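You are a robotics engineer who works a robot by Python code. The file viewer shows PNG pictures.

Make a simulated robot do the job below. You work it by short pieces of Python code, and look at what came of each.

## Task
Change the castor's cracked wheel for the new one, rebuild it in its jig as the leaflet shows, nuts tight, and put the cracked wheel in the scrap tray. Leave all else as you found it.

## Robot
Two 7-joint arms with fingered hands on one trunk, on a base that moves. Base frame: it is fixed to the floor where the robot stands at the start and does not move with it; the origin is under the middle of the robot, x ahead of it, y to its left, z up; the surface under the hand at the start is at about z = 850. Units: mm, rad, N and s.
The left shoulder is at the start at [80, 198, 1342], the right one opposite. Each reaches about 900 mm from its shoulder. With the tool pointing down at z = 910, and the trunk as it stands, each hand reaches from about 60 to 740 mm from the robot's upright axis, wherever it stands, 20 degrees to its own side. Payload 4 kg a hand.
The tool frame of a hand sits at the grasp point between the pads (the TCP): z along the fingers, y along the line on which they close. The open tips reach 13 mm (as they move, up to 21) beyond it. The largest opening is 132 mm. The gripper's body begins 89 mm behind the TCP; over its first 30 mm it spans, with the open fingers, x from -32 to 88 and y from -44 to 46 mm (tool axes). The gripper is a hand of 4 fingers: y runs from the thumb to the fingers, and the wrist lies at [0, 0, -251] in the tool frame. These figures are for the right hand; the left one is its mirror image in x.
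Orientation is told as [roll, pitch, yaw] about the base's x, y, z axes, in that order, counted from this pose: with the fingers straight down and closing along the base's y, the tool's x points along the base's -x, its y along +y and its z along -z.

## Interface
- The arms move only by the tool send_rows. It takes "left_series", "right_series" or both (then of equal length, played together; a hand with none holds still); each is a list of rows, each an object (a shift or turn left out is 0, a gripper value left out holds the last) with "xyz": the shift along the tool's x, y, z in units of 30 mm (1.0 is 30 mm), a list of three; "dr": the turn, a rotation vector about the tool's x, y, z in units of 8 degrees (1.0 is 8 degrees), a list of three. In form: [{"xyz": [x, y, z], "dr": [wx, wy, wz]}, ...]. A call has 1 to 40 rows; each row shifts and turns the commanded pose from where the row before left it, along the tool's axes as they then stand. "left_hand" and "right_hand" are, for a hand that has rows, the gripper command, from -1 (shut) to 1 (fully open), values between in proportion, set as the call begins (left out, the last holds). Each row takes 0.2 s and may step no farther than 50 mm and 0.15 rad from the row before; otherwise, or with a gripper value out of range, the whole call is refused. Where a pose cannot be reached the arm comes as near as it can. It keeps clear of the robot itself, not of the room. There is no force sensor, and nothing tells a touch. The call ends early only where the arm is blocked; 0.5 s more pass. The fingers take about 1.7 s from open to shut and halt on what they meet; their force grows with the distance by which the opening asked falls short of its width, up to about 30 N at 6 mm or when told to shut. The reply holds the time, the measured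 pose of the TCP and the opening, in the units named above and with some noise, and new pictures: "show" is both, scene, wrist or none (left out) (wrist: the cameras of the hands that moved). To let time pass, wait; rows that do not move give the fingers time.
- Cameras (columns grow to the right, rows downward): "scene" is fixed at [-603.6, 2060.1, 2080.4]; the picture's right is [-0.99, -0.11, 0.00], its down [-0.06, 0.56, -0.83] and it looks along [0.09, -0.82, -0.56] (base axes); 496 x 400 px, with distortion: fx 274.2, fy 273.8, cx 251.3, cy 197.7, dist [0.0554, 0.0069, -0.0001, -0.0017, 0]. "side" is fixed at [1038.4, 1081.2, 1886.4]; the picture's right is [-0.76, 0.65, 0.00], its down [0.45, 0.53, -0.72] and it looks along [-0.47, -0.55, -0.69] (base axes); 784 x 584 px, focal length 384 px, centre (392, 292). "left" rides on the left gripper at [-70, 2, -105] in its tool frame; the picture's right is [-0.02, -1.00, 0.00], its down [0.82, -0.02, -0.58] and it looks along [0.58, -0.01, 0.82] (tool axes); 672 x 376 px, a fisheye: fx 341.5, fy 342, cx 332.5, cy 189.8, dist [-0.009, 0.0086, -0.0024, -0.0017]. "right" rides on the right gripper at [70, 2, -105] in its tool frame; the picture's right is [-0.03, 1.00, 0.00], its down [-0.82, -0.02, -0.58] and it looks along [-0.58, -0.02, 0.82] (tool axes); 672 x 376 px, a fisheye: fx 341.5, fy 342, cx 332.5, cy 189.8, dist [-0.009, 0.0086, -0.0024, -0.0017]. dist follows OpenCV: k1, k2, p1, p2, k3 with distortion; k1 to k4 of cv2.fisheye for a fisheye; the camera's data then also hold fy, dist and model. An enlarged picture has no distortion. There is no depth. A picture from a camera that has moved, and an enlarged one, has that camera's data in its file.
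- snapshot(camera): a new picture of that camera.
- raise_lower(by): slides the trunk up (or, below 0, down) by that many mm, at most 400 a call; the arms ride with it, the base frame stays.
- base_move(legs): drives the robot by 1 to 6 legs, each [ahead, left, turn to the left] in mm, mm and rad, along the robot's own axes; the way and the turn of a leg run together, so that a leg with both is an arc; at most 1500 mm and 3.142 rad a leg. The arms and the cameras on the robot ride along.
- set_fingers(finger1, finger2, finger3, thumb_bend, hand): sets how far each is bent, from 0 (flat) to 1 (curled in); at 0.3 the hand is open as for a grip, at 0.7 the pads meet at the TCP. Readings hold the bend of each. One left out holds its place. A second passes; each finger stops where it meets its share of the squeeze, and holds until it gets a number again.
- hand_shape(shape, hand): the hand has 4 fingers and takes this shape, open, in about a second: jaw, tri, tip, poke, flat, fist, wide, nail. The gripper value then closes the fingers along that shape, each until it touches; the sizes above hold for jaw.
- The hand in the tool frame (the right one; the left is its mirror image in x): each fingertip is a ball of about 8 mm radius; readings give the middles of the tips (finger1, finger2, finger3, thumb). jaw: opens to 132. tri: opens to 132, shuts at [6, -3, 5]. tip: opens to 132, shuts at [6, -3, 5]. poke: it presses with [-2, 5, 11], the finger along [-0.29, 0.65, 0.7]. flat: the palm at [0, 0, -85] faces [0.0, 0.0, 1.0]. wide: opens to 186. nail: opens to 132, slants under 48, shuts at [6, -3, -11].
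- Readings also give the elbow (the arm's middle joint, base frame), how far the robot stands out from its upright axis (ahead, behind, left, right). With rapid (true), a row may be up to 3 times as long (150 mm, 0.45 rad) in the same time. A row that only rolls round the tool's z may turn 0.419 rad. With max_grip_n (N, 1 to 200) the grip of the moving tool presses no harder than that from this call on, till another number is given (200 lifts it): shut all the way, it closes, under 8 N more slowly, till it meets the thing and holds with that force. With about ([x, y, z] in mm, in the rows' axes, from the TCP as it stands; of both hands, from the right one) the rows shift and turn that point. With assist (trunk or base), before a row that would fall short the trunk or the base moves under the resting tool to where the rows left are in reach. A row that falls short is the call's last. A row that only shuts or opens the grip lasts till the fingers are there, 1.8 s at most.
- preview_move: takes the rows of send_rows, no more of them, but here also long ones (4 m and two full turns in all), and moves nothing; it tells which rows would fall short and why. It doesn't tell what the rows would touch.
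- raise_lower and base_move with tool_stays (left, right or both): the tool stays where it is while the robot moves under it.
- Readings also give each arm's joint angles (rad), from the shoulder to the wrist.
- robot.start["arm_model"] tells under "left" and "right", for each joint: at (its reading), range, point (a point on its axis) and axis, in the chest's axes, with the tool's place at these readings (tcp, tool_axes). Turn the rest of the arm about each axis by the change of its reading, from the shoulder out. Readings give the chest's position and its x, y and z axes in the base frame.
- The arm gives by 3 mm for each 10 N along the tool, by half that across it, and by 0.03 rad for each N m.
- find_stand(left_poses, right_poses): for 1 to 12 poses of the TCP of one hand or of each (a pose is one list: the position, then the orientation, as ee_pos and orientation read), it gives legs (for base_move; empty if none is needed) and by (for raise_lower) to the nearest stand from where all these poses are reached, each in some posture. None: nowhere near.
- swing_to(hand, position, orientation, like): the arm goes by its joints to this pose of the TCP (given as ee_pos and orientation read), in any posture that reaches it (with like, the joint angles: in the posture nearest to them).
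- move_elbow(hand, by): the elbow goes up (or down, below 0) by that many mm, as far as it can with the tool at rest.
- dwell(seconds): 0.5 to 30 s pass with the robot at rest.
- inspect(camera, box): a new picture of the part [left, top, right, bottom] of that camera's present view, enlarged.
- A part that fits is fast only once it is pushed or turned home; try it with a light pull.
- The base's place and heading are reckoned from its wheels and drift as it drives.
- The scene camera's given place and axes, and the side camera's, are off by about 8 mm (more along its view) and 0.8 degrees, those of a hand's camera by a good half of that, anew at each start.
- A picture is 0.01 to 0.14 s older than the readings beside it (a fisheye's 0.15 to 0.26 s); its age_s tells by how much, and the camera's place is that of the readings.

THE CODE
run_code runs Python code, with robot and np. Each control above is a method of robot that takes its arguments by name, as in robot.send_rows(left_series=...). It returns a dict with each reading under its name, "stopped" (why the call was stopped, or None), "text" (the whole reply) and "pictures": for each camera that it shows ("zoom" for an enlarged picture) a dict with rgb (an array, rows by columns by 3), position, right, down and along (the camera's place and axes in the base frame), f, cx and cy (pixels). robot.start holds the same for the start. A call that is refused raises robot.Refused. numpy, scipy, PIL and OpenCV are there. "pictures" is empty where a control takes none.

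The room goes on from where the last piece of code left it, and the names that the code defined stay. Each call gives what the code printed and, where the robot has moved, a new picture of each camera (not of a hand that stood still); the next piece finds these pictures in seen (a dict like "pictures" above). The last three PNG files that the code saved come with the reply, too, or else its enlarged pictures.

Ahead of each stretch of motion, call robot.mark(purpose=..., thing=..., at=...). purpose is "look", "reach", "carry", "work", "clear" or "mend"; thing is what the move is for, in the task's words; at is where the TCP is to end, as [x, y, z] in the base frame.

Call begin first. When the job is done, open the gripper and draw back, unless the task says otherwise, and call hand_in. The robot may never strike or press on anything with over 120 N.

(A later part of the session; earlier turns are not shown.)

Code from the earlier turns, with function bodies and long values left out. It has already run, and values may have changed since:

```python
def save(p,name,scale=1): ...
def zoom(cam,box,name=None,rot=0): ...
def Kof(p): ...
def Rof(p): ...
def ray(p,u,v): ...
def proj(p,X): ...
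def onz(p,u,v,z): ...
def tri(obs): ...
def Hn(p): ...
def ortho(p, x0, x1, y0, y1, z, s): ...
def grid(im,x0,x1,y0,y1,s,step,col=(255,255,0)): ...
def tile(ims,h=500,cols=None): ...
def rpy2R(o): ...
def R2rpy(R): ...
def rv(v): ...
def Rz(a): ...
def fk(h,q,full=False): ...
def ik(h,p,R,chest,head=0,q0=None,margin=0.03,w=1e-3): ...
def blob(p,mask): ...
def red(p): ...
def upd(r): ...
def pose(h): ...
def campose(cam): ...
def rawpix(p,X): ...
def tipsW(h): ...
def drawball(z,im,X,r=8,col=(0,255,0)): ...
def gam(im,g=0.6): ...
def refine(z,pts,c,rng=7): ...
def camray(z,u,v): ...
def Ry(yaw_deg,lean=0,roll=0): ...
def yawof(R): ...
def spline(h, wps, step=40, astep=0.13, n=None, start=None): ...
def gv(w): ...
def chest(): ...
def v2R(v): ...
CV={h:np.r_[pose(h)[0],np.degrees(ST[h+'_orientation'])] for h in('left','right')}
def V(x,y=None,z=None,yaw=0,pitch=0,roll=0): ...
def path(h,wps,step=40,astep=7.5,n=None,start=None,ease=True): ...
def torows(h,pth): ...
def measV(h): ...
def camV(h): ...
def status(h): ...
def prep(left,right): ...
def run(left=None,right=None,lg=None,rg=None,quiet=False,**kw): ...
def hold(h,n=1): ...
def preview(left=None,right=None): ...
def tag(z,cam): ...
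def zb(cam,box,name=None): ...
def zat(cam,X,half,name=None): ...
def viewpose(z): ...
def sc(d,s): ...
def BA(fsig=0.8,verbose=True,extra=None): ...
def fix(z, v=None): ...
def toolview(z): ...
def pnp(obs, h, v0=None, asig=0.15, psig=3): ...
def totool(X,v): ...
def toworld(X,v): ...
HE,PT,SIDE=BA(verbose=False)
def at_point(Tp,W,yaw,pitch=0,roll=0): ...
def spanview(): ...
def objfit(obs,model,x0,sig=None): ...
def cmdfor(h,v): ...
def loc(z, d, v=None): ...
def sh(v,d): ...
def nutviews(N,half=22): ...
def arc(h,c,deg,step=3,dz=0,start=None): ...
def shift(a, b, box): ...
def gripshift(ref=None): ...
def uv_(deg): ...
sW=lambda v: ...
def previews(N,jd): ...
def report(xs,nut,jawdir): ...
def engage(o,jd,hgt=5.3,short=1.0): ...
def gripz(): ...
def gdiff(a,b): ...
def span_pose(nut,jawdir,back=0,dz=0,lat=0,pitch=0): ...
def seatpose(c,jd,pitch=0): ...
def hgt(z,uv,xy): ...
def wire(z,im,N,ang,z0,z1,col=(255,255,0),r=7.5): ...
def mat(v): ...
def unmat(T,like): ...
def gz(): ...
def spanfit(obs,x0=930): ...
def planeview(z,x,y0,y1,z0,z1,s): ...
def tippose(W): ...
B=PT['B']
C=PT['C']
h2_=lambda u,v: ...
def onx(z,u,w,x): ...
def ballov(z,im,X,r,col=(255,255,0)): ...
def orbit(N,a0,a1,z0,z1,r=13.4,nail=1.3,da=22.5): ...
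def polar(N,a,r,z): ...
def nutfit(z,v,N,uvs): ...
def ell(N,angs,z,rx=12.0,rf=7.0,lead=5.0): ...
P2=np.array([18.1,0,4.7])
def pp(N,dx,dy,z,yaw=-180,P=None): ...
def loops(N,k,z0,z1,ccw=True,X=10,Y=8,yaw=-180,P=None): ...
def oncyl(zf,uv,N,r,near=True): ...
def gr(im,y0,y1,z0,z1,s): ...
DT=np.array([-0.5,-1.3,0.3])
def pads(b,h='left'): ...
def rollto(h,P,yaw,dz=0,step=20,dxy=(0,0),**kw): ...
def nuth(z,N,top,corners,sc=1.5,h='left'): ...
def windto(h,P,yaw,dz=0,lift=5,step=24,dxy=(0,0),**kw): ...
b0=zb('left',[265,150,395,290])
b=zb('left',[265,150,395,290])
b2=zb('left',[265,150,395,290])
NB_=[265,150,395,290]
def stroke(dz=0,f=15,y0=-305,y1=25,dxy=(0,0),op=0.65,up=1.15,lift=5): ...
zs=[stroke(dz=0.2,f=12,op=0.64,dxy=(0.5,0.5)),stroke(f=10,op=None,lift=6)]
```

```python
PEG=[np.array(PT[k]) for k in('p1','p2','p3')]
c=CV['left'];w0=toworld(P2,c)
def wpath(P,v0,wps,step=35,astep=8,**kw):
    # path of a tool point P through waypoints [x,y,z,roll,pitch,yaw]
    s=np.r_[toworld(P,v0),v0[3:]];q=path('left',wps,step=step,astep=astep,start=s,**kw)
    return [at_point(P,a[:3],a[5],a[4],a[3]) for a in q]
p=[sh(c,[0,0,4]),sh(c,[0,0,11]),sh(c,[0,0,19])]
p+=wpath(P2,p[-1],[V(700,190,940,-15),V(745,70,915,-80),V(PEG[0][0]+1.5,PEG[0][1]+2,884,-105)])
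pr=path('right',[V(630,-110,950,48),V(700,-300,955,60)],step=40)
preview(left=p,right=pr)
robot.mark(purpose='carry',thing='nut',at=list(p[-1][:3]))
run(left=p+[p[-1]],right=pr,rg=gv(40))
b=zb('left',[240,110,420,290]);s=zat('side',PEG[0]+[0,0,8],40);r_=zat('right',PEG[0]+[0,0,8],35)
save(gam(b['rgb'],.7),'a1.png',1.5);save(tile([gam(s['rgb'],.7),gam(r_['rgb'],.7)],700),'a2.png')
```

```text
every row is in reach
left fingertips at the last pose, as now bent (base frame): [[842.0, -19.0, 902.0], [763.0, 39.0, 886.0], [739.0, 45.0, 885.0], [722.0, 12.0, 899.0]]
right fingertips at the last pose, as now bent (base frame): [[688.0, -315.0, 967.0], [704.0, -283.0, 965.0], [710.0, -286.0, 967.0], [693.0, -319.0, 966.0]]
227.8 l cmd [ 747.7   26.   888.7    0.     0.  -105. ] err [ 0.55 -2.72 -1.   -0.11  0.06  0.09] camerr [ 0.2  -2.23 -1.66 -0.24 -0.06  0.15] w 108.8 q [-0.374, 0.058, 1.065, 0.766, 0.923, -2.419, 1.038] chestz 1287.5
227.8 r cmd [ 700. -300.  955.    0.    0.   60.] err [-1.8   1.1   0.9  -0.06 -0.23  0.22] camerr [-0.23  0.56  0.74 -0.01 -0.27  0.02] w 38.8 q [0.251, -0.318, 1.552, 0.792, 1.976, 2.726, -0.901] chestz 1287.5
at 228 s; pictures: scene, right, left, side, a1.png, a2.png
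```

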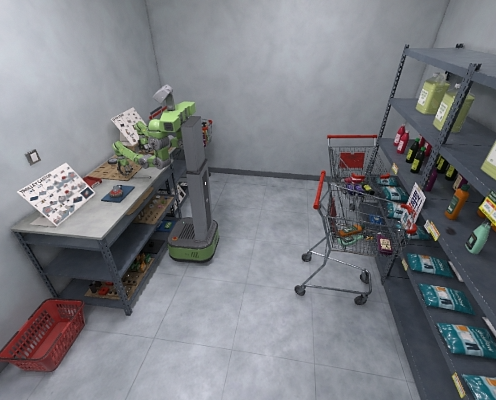

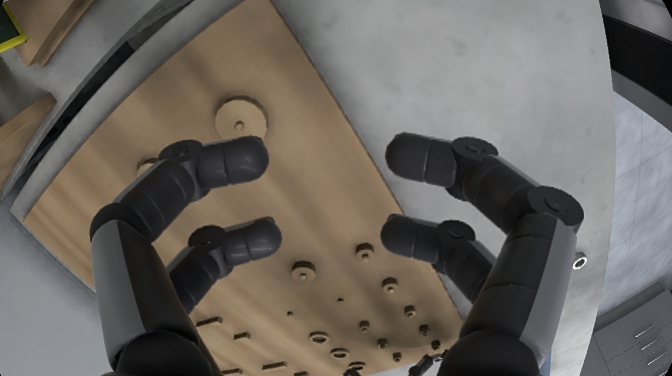

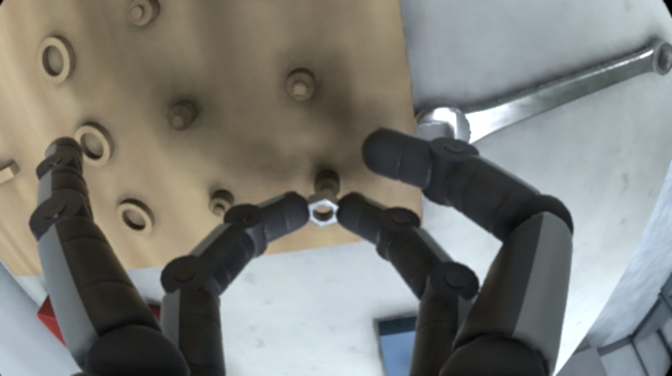

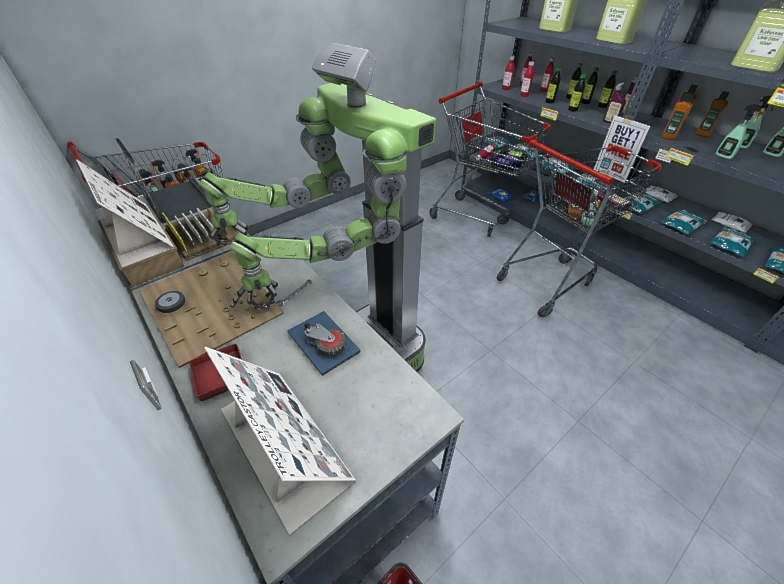

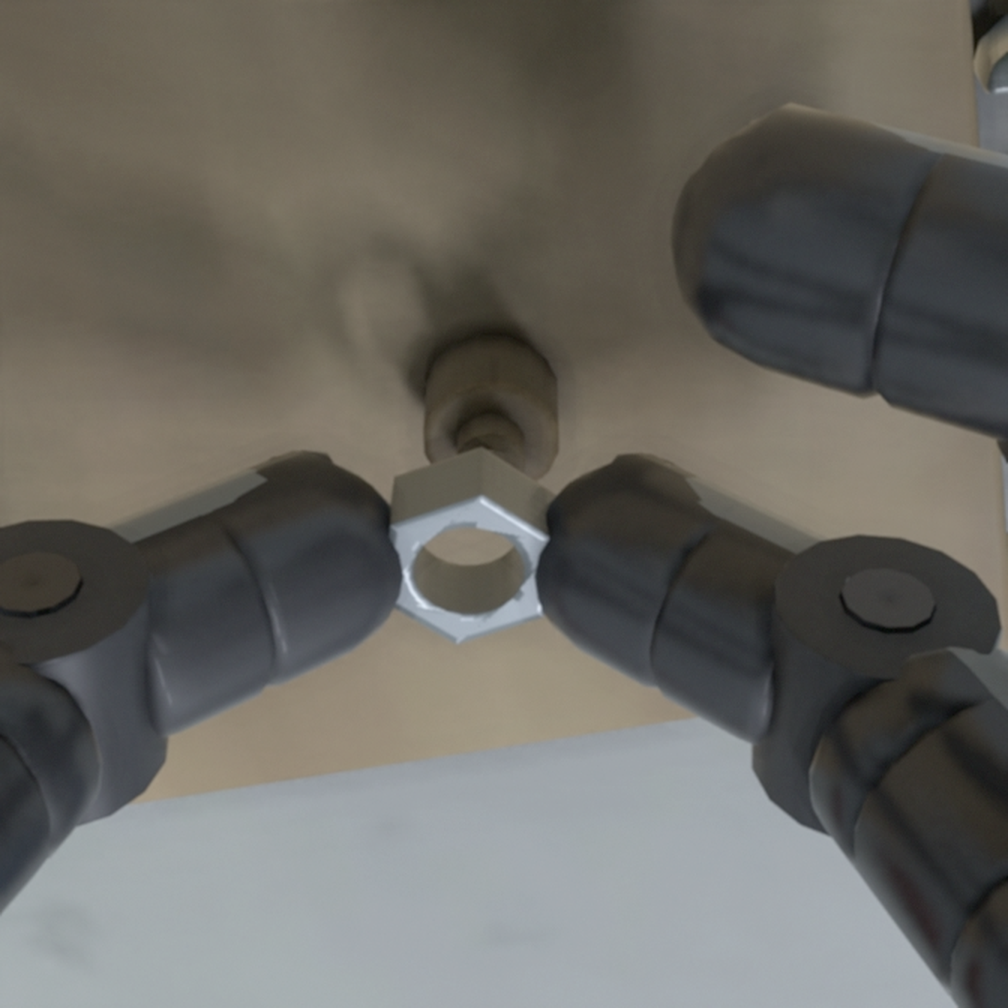

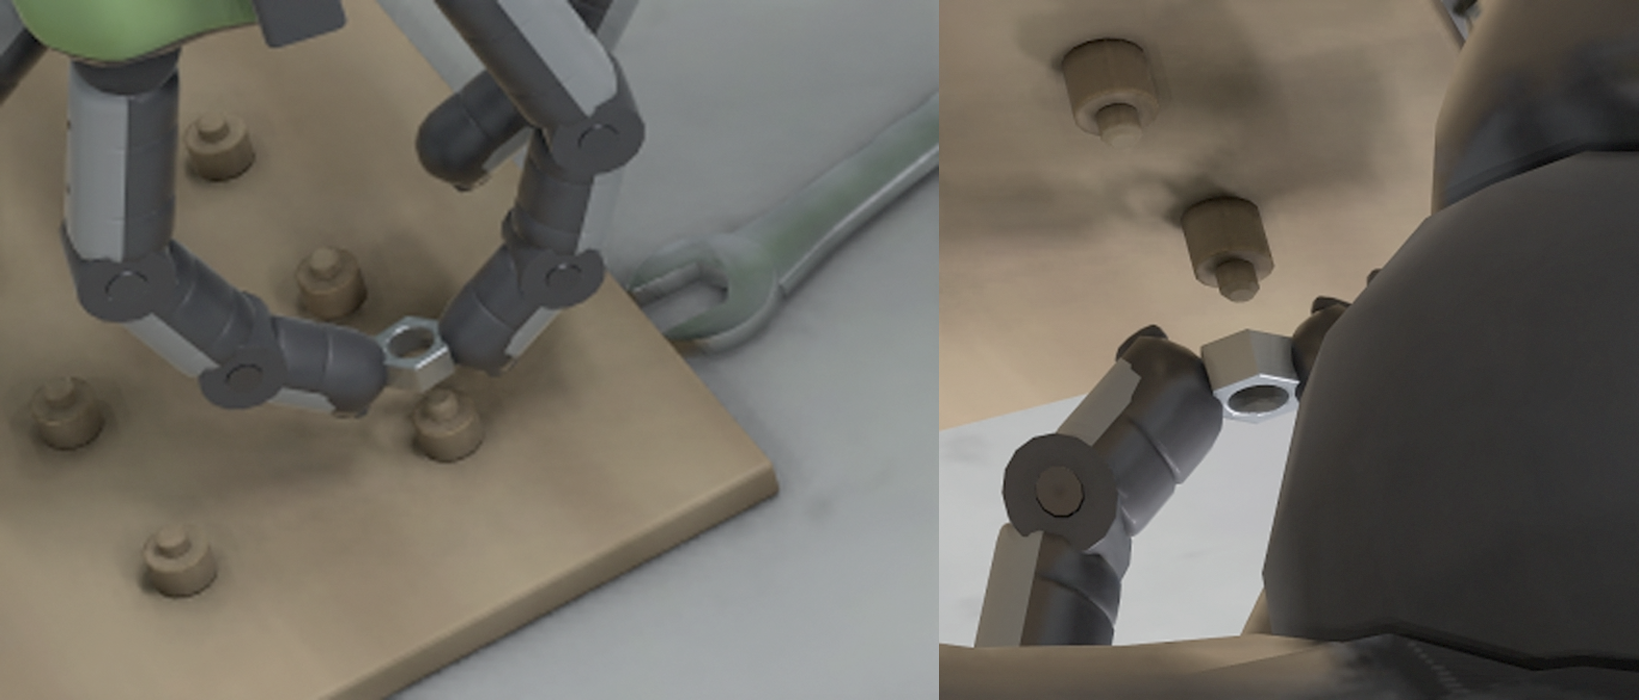

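```python
def anchor(z,uv,X):
    z=fix(z);d=ray(z,*uv);o=np.asarray(X,float)-z['position'];sft=o-d*(o@d);z['position']=z['position']+sft;print('  anchor',z['cam'],sft.round(1));return z
sc=lambda q,k:((q[0]+.5)/k-.5,(q[1]+.5)/k-.5)
ks,kr=700/584,700/672
sa=anchor(s,sc((441,395),ks),PEG[0]);ra=anchor(r_,sc((300,295),kr),PEG[0])
ped,e=tri([(sa,*sc((446,415),ks)),(ra,*sc((294,268),kr))]);print('pedestal top',ped,e)
la=anchor(b,sc((490,437),1.5),np.r_[PEG[0][:2],865])
X,e=tri([(sa,*sc((412,342),ks)),(ra,*sc((317,399),kr)),(la,*sc((469.5,570.7),1.5))]);print(X,X-PEG[0],e)
print('nut top in tool',totool(X,measV('left')),toworld(P2,CV['left']))
```

```text
anchor side [ 0.1  0.8 -0.9]
  anchor right [ 0.1 -0.7 -1.4]
pedestal top [751.114385    42.45693826 864.86118959] [np.float64(0.2642651529262431), np.float64(0.26426515292611635)]
  anchor left [ 0.2 -1.7 -1.1]
[752.26901412  40.45092688 884.22329236] [ 1.43228656 -1.05161395 14.89157227] [np.float64(0.32247939592696717), np.float64(0.06288954144368022), np.float64(0.2905042755548476)]
nut top in tool [17.61696523 -0.47351449  3.49528037] [752.33672757  43.50254083 884.        ]
at 228 s; pictures: none, as the robot has not moved
```

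```python
c=CV['left']
run(left=[sh(c,[-1.4,1.2,-3]),sh(c,[-1.4,1.2,-6.5]),sh(c,[-1.4,1.2,-9.5]),sh(c,[-1.4,1.2,-12])])
b=zb('left',[240,110,420,290]);s=zat('side',PEG[0]+[0,0,8],40);r_=zat('right',PEG[0]+[0,0,8],35)
save(tile([gam(b['rgb'],.7)[200:500,170:470],gam(s['rgb'],.7)[200:450,230:480],gam(r_['rgb'],.7)[150:450,150:450]],650),'a2.png')
```

```text
228.9 l cmd [ 746.3   27.2  876.7    0.     0.  -105. ] err [-0.75 -2.92  1.2  -0.23  0.06  0.09] camerr [-0.04 -1.38 -0.72 -0.19 -0.02  0.19] w 108.8 q [-0.37, 0.045, 1.044, 0.784, 0.901, -2.389, 1.014] chestz 1287.5
at 229 s; pictures: scene, left, side, a2.png
```

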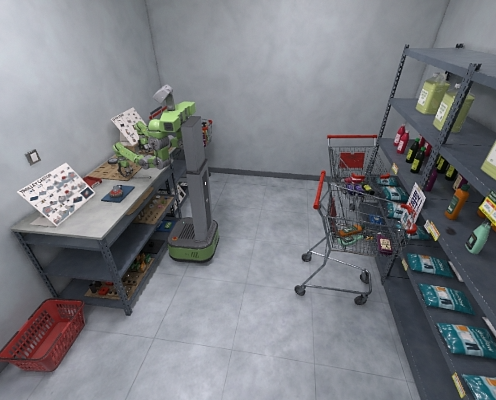

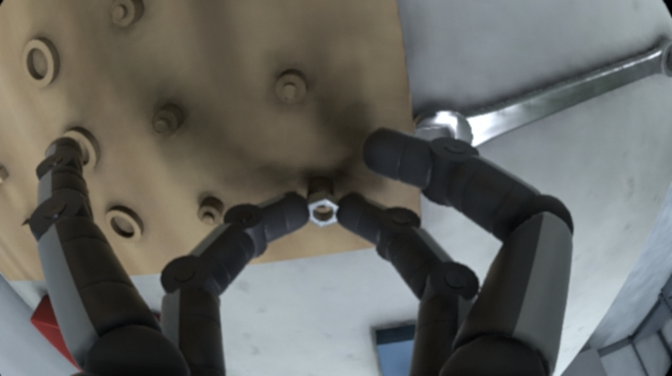

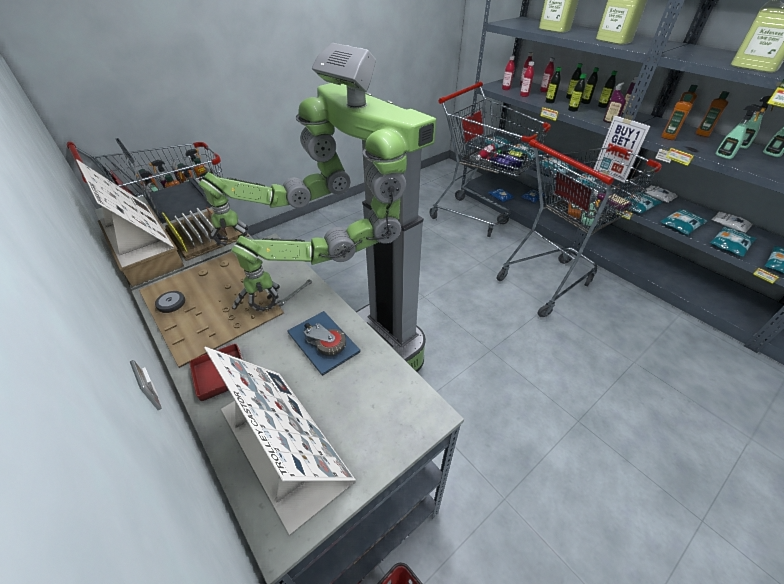

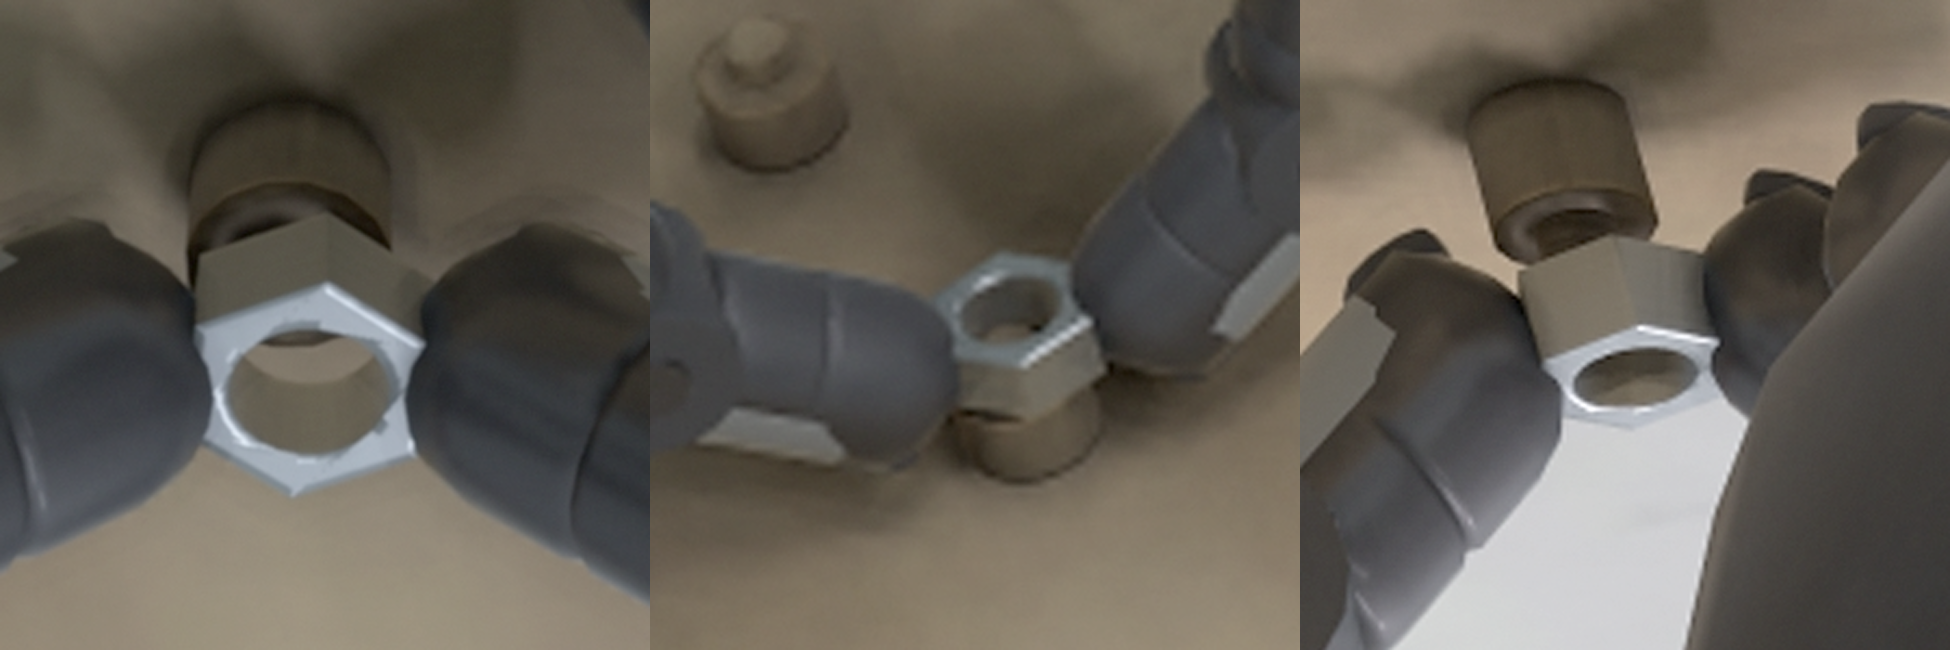

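```python
robot.mark(purpose='clear',thing='nut',at=list(CV['left'][:3]))
pads(0.645)
b=zb('left',[240,110,420,290])
DT=np.array([-2.1,-2.3,0.6]);c=CV['left']
Wc=np.r_[C[:2],916.9]-DT
p=[sh(c,[0,0,6]),sh(c,[0,0,20])]
p+=wpath(P2,p[-1],[V(745,100,930,-160),V(715,235,940,-280),V(*(Wc+[0,0,12]),-315)],step=35,astep=20)
p+=[at_point(P2,Wc+[0,0,5],-315),at_point(P2,Wc,-315),at_point(P2,Wc,-315)]
robot.mark(purpose='reach',thing='nut',at=list(p[-1][:3]))
run(left=p,rapid=True,max_grip_n=25)
b2=zb('left',NB_);s=zat('side',PEG[0]+[0,0,8],40)
save(tile([gam(b['rgb'],.7)[200:500,170:470],gam(s['rgb'],.7)[200:450,230:480],gam(b2['rgb'],.7)],650),'a2.png')
```

```text
230.2 pads [[17.8, 16.3, 3.8], [17.9, -18.7, 5.6]]
234.1 l cmd [ 721.6  284.2  921.     0.     0.  -315. ] err [-0.72 -1.73  1.1   0.   -0.11  0.15] camerr [ 0.04 -1.69 -0.92 -0.05 -0.19  0.28] w 108.6 q [0.201, -0.131, 1.134, 1.059, 1.292, -2.859, -2.829] chestz 1288.9
at 234 s; pictures: scene, left, side, a2.png
```

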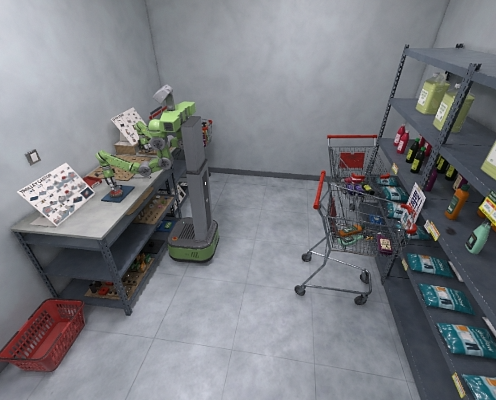

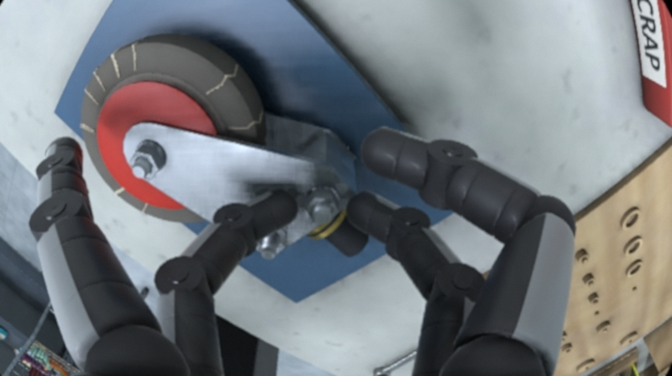

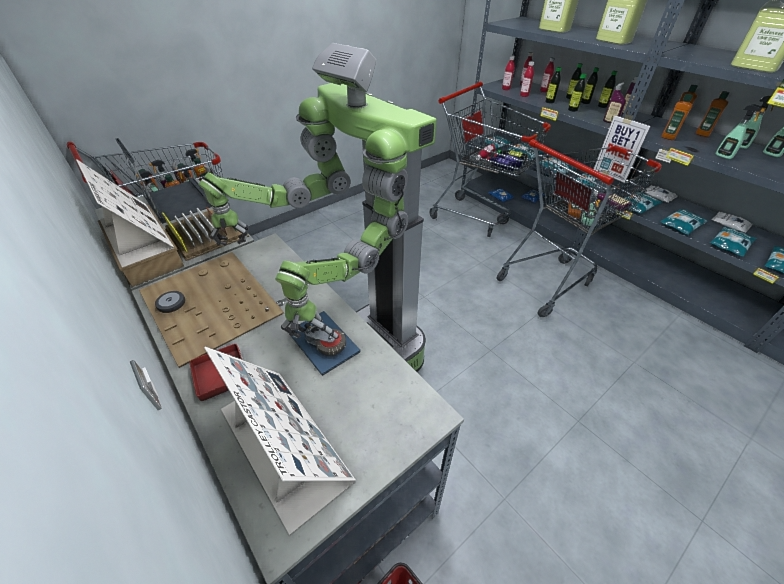

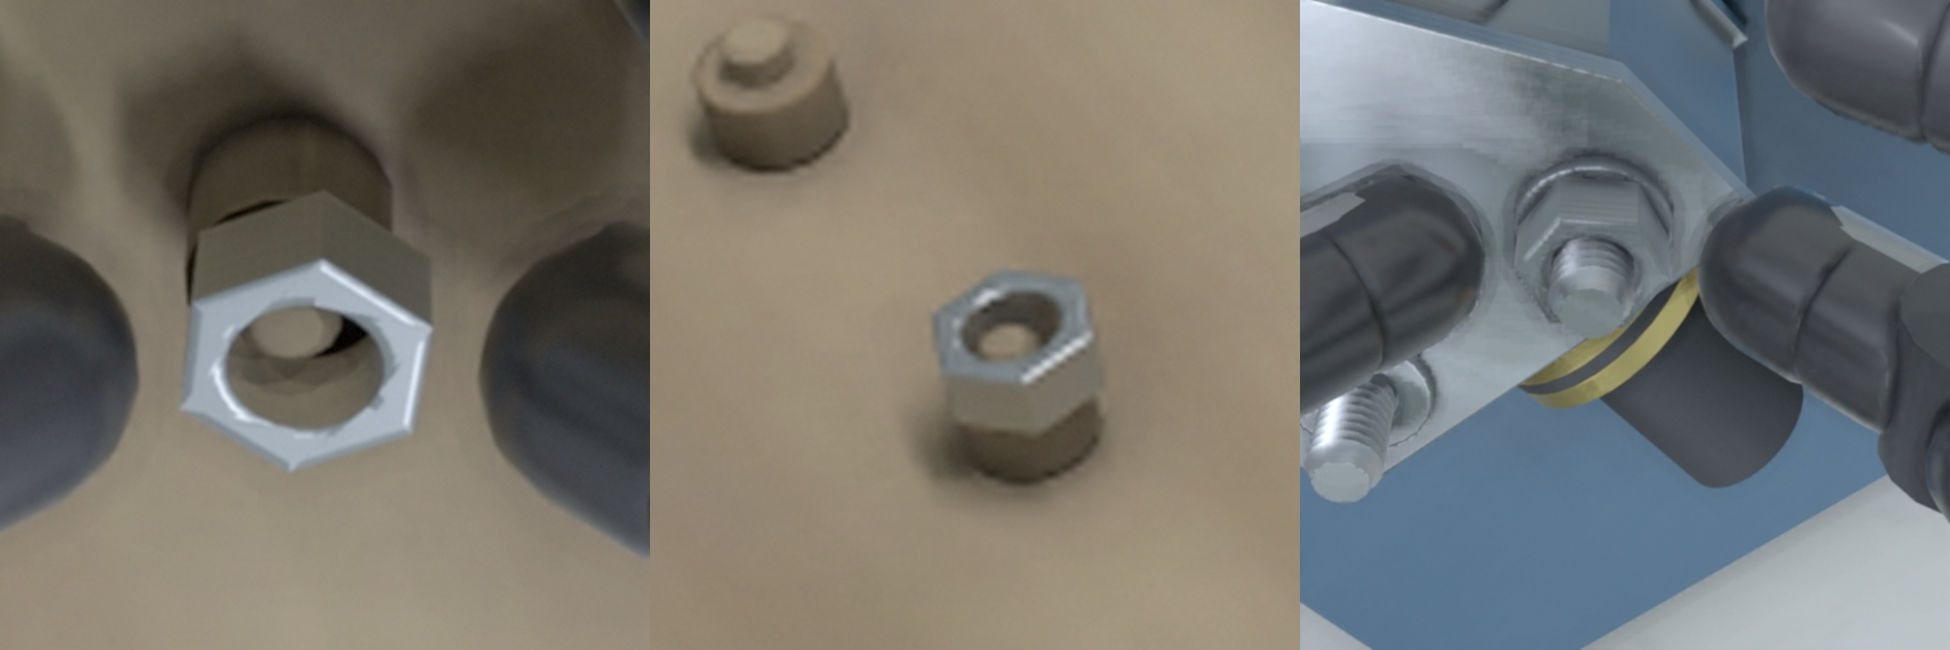

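```python
nuth(b2,C,(288,311),[(262,222),(339,221)],sc=650/672)
robot.mark(purpose='work',thing='nut',at=list(CV['left'][:3]))
pads(0.75);rollto('left',P2,35,dz=0,dxy=(-0.8,-0.5));pads(0.65);zs=[zb('left',NB_)]
zs.append(stroke(f=22,y0=-315,y1=35,up=0))
save(tile([gam(z['rgb'],.7)[60:400,120:480] for z in zs],720),'a1.png')
```

```text
bolt seen off by [-1.2 -1.4  0. ] [(np.float64(916.15), np.float64(65.2)), (np.float64(914.29), np.float64(7.9))]
  235.0 pads [[18.7, 9.4, 2.7], [17.9, -9.5, 3.0]]
239.3 yaw 35 err [-1.8 -2.1  3.9 -0.1 -0.2  0.1] tips [[18.7, 9.4, 2.7], [17.9, -9.5, 3.0]] q7 2.855
  240.4 pads [[18.0, 16.7, 4.9], [17.9, -15.6, 5.6]]
244.5 yaw -315 err [-1.4 -1.2 -1.3  0.2  0.1  0.4] tips [[17.8, 16.2, 4.5], [17.9, -15.6, 5.6]] q7 -2.81
  245.5 pads [[17.8, 11.7, 4.1], [17.6, -12.0, 4.2]]
249.7 yaw 35 err [-0.4 -2.3  5.   0.1  0.1  0.5] tips [[17.8, 9.4, 3.3], [17.8, -9.0, 2.5]] q7 2.855
  250.8 pads [[17.8, 15.9, 4.9], [17.7, -16.4, 3.2]]
at 251 s; pictures: scene, left, side, a1.png
```

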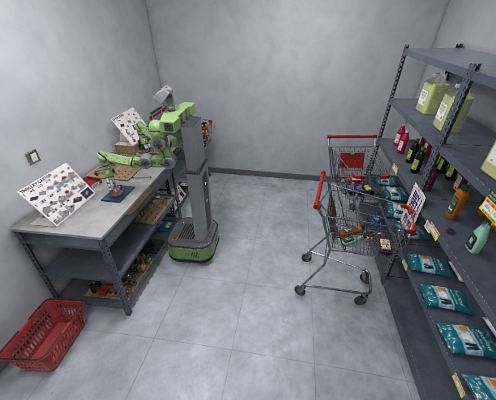

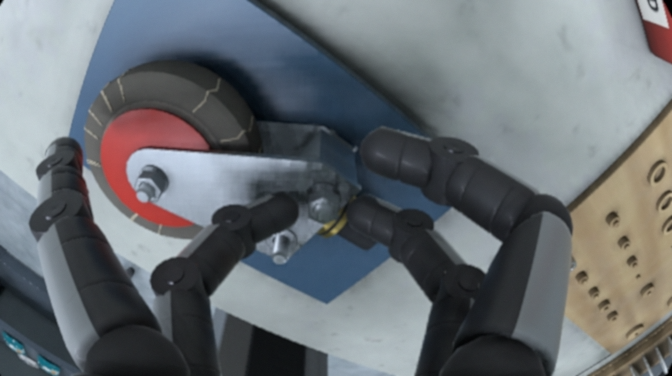

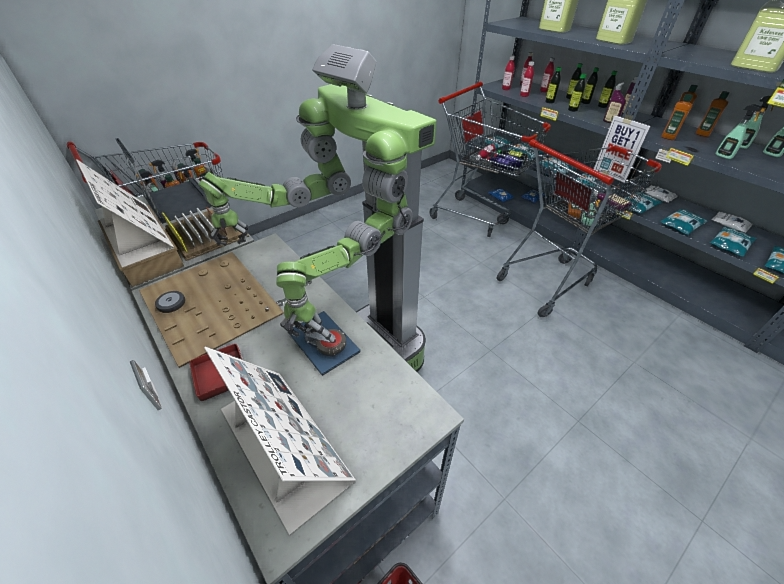

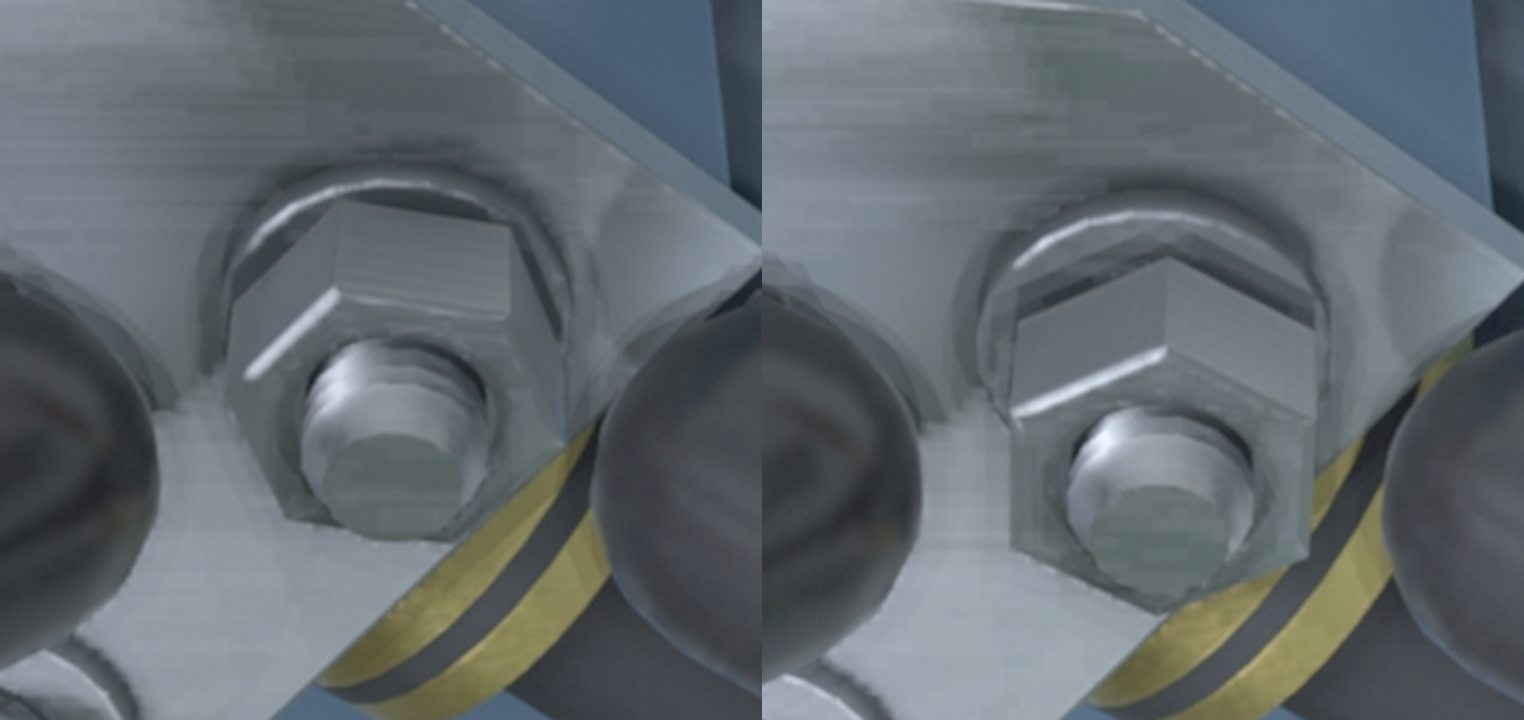

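```python
zs=[stroke(f=16,y0=-315,y1=35,up=0.3),stroke(f=12,y0=-315,y1=35,up=0.6),stroke(f=10,y0=-315,y1=35,up=2.2,op=None)]
print(toworld(P2,CV['left'])+DT)
save(tile([gam(z['rgb'],.7)[60:420,120:480] for z in zs],640),'a1.png')
```

```text
255.3 yaw -315 err [-0.8 -2.4  0.1  0.  -0.3  0.6] tips [[17.8, 15.9, 4.9], [17.9, -15.8, 5.4]] q7 -2.812
  256.2 pads [[18.2, 11.7, 4.3], [18.0, -12.0, 4.4]]
260.5 yaw 35 err [-2.5 -2.1  0.5  0.   0.3  0.4] tips [[18.2, 11.7, 4.3], [18.0, -12.0, 4.4]] q7 2.857
  261.5 pads [[18.1, 16.0, 4.7], [18.4, -16.9, 5.0]]
265.4 yaw -315 err [-1.4 -2.7 -0.5  0.1  0.2  0.6] tips [[18.1, 16.0, 4.7], [18.1, -15.4, 4.5]] q7 -2.805
  266.3 pads [[18.0, 13.5, 3.9], [18.0, -13.4, 5.2]]
270.6 yaw 35 err [-2.2 -1.4 -0.2  0.3  0.   0.5] tips [[18.0, 13.5, 3.9], [17.9, -12.8, 3.9]] q7 2.859
  271.6 pads [[17.7, 16.0, 4.8], [17.4, -16.5, 5.8]]
275.5 yaw -315 err [-1.1 -1.9  0.7  0.   0.   0.4] tips [[17.7, 16.0, 4.8], [17.4, -16.5, 5.8]] q7 -2.81
  276.3 pads [[18.1, 13.6, 3.6], [18.4, -13.6, 5.2]]
280.6 yaw 35 err [-2.4 -4.3 -0.3  0.2  0.1  0.4] tips [[17.9, 12.9, 4.2], [17.8, -13.2, 4.7]] q7 2.873
[705.92011119 268.63398149 920.        ]
at 281 s; pictures: scene, left, side, a1.png
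```

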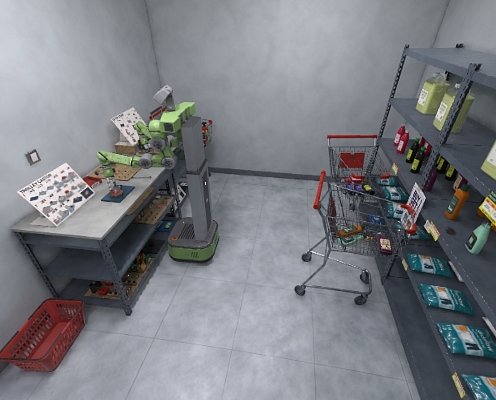

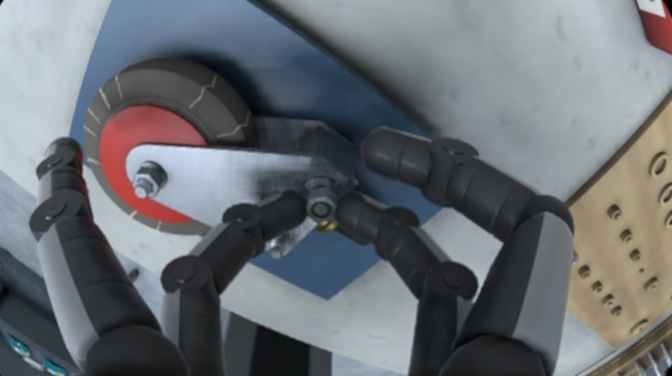

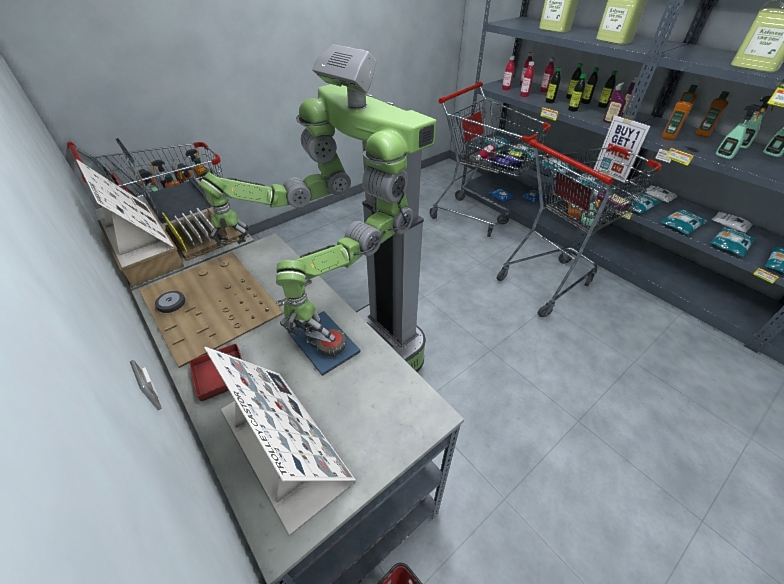

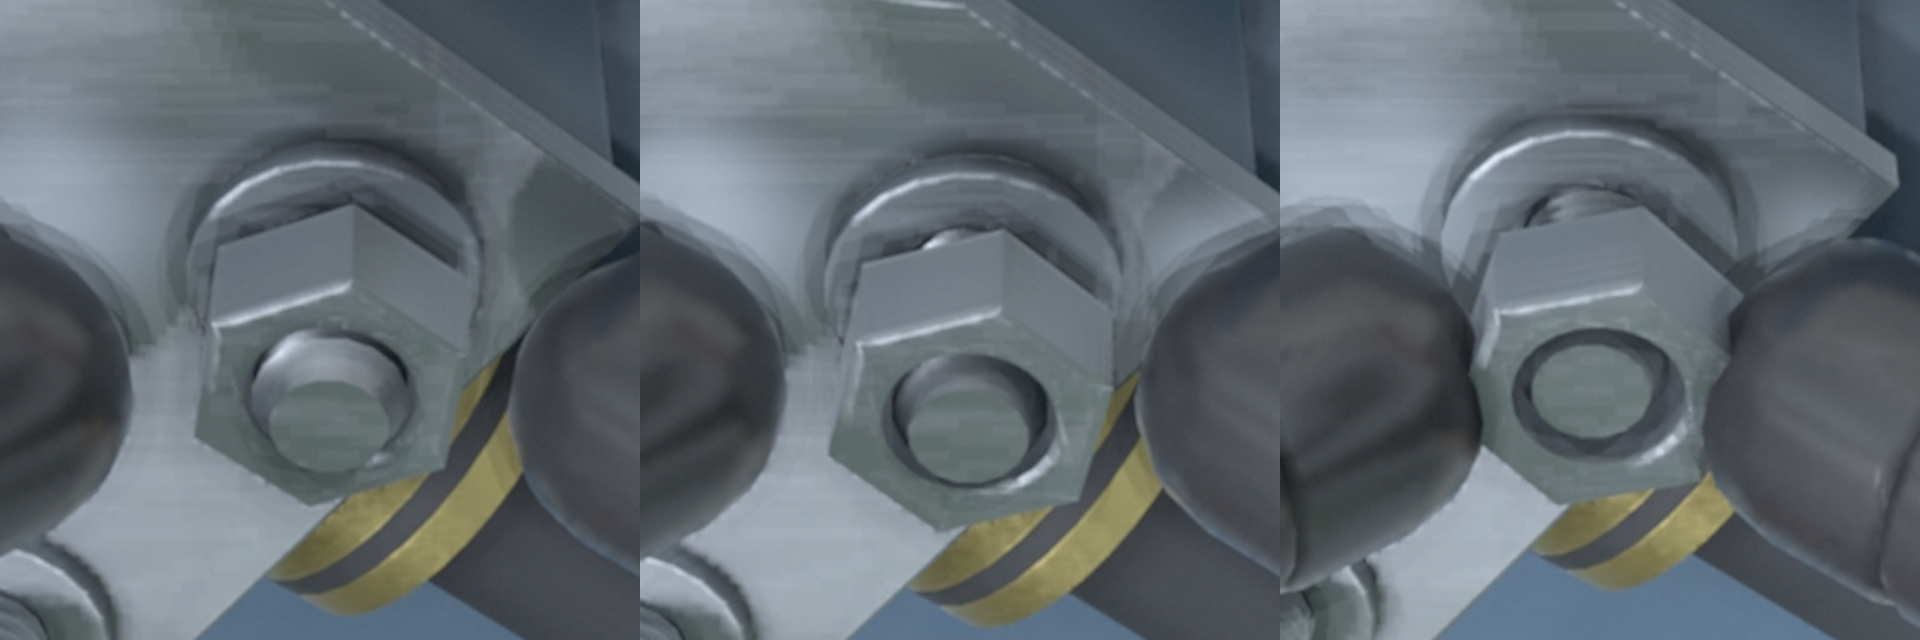

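```python
pads(0.645)
windto('left',P2,-170,dz=-1.3,lift=3,dxy=(0.6,0.8),max_grip_n=10);pads(0.75);rollto('left',P2,15,dz=2.5)
b=zb('left',NB_);save(gam(b['rgb'],.7),'a1.png')
```

```text
281.5 pads [[17.8, 17.8, 4.8], [18.2, -17.9, 5.3]]
284.1 yaw -170 err [-0.4 -3.4  0.4  0.1  0.   0.4] tips [[17.8, 17.8, 4.8], [18.2, -17.9, 5.3]] q7 -0.391
  285.0 pads [[18.2, 11.6, 3.7], [18.5, -13.4, 2.6]]
287.7 yaw 15 err [-1.1 -2.2  0.5  0.1  0.1  0.5] tips [[18.2, 11.6, 3.7], [18.5, -13.4, 2.6]] q7 2.539
at 288 s; pictures: scene, left, side, a1.png
```

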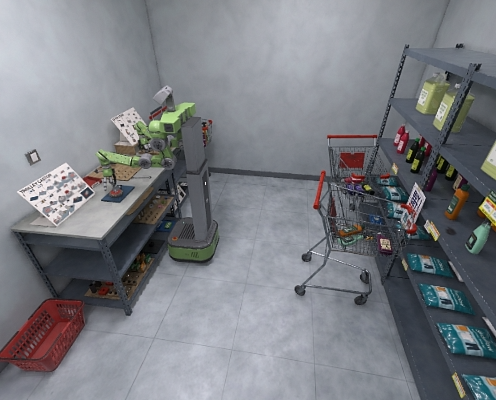

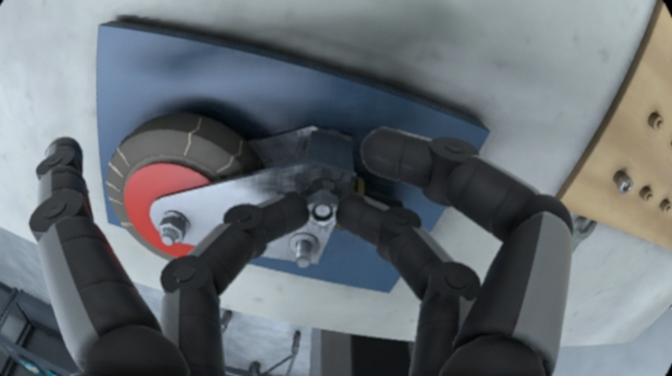

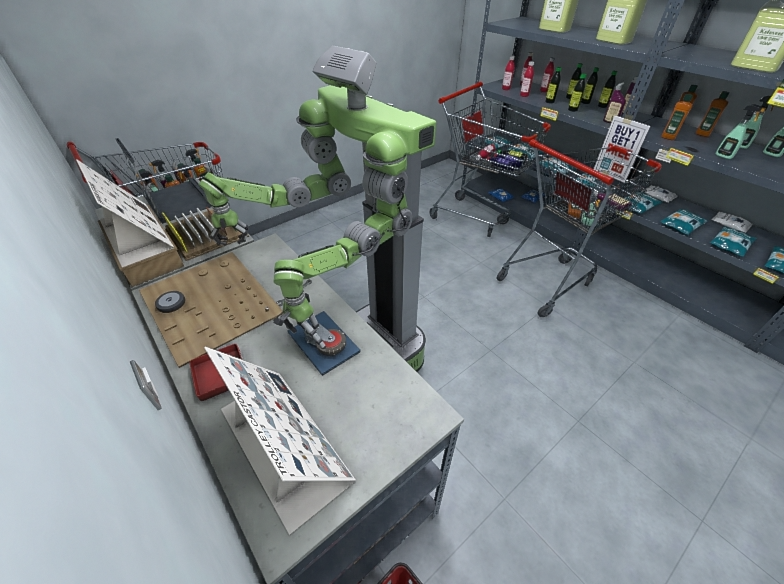

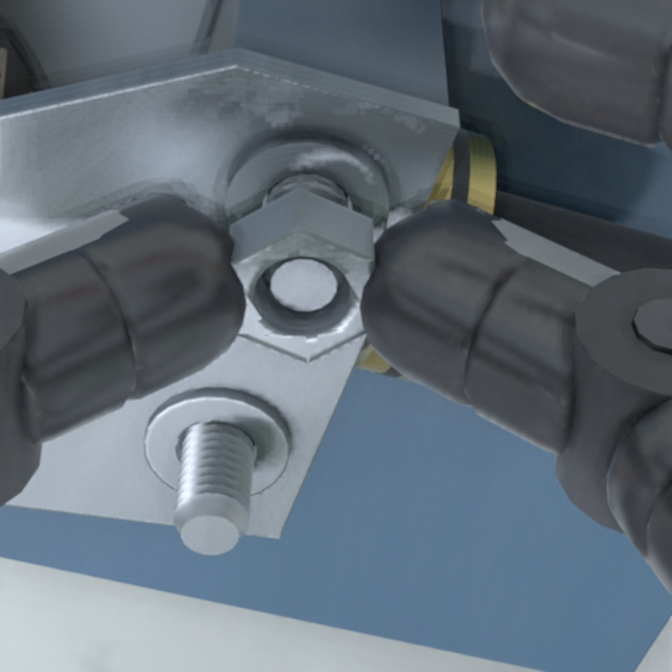

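```python
def carry_nut(k):
    c=CV['left']
    p=[sh(c,[0,0,4]),sh(c,[0,0,11]),sh(c,[0,0,19])]
    w=toworld(P2,p[-1]);G=PEG[k]
    p+=wpath(P2,p[-1],[V(w[0]*.6+G[0]*.4,w[1]*.65+G[1]*.35,940,c[5]*.65-105*.35),V(G[0]-3,G[1]+25,908,-92),V(G[0]+1.0,G[1]+2.5,881.5,-105)],astep=8.3)
    robot.mark(purpose='carry',thing='nut',at=list(p[-1][:3]))
    run(left=p+[p[-1]]*2)
def pegviews(k):
    b=zb('left',[240,110,420,290]);s=zat('side',PEG[k]+[0,0,8],40);r_=zat('right',PEG[k]+[0,0,8],35)
    save(tile([gam(b['rgb'],.7)[180:480,170:470],gam(s['rgb'],.7)[170:470,230:530],gam(r_['rgb'],.7)[180:480,170:470]],600),'a2.png');return b,s,r_
carry_nut(1);b,s,r_=pegviews(1)
```

```text
292.4 l cmd [ 746.1  -23.2  886.2    0.     0.  -105. ] err [ 0.74 -1.18 -0.4  -0.11 -0.17  0.44] camerr [ 1.86 -0.77 -1.09 -0.2  -0.24  0.41] w 108.7 q [-0.461, 0.14, 1.08, 0.637, 0.885, -2.36, 1.091] chestz 1276.6
at 292 s; pictures: scene, left, side, a2.png
```

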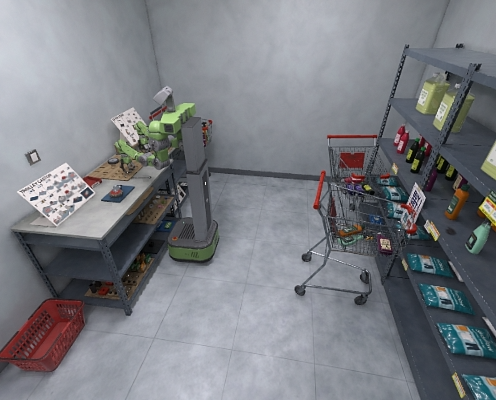

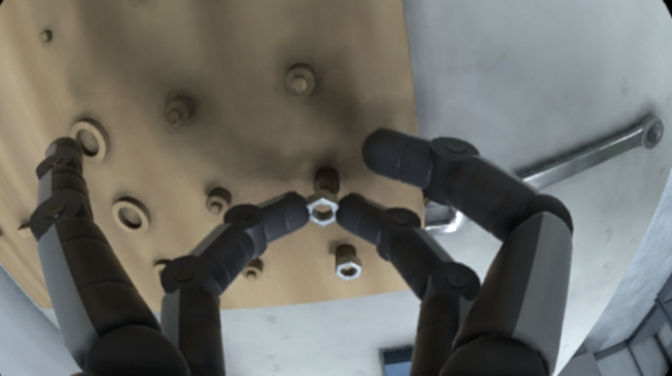

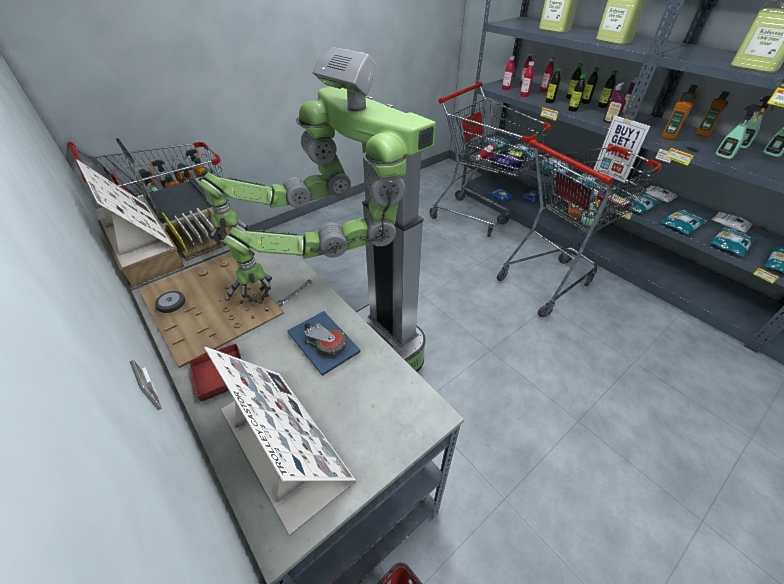

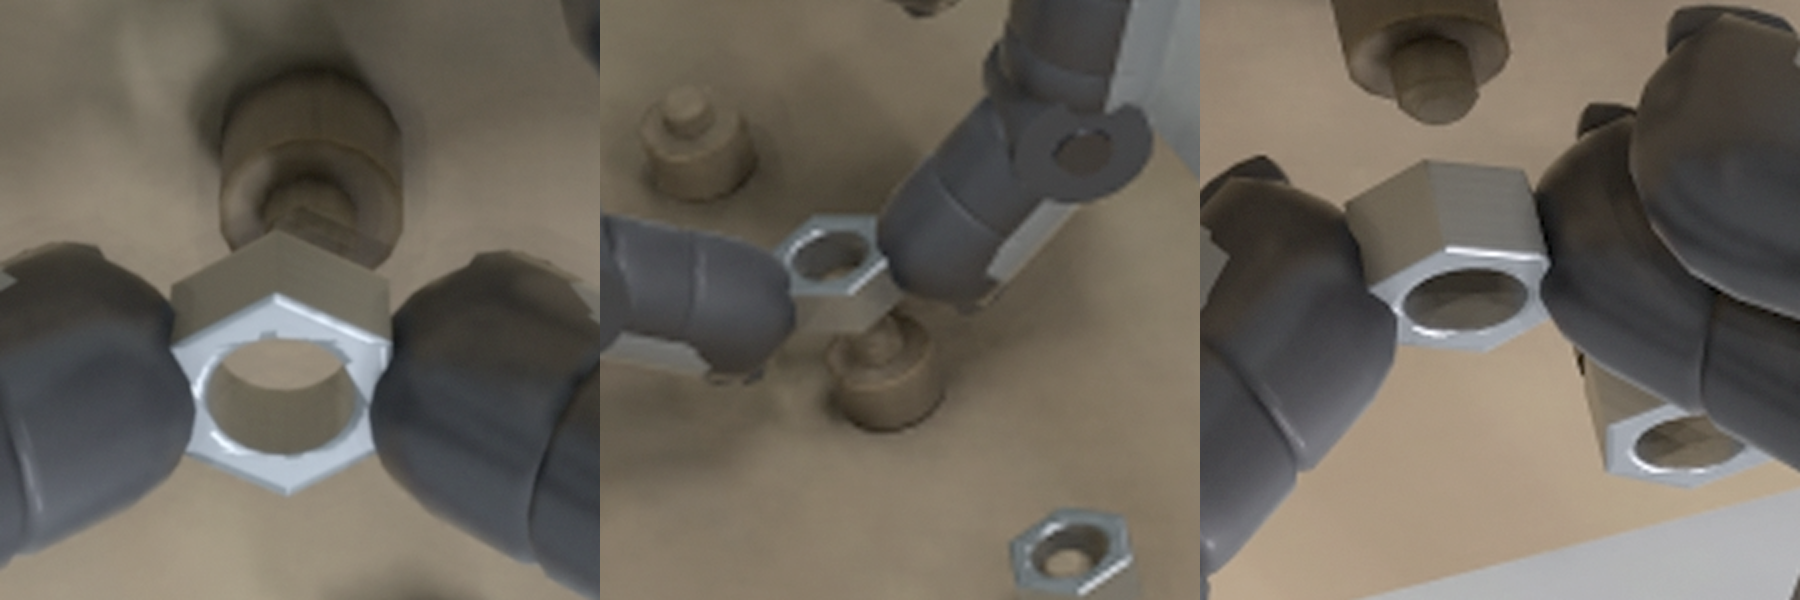

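```python
def pegoff(k,l_ped,l_nut,s_pin,s_nut,r_pin,r_nut):
    f=lambda q,o,x0,y0:((q[0]-o+.5)/2-.5+x0,(q[1]+.5)/2-.5+y0)
    la=anchor(b,f(l_ped,0,170,180),np.r_[PEG[k][:2],864.8]);sa=anchor(s,f(s_pin,600,230,170),PEG[k]);ra=anchor(r_,f(r_pin,1200,170,180),PEG[k])
    X,e=tri([(la,*f(l_nut,0,170,180)),(sa,*f(s_nut,600,230,170)),(ra,*f(r_nut,1200,170,180))]);print(X-PEG[k],np.round(e,2));return X-PEG[k]
o=pegoff(1,(311,211),(282,393),(876,333),(831,254),(1438,106),(1465,300))
def setnut(o):
    c=CV['left'];d=np.r_[-o[:2]*0.9,0];dz=-(o[2]-2.6)
    run(left=[sh(c,d+[0,0,-1.5]),sh(c,d+[0,0,dz*.45]),sh(c,d+[0,0,dz*.75]),sh(c,d+[0,0,dz]),sh(c,d+[0,0,dz])])
setnut(o);b,s,r_=pegviews(1)
```

```text
anchor left [ 0.5 -1.1 -0.7]
  anchor side [-0.3  0.3 -0.2]
  anchor right [ 0.6 -0.7 -0.9]
[ 1.58440824 -0.23056291 13.99358906] [0.19 0.32 0.16]
293.5 l cmd [ 744.6  -23.   874.8    0.     0.  -105. ] err [ 0.87 -1.49 -0.51 -0.11 -0.17  0.44] camerr [ 1.27 -0.23 -1.35 -0.12 -0.2   0.48] w 108.7 q [-0.463, 0.131, 1.058, 0.651, 0.862, -2.328, 1.072] chestz 1276.6
at 294 s; pictures: scene, left, side, a2.png
```

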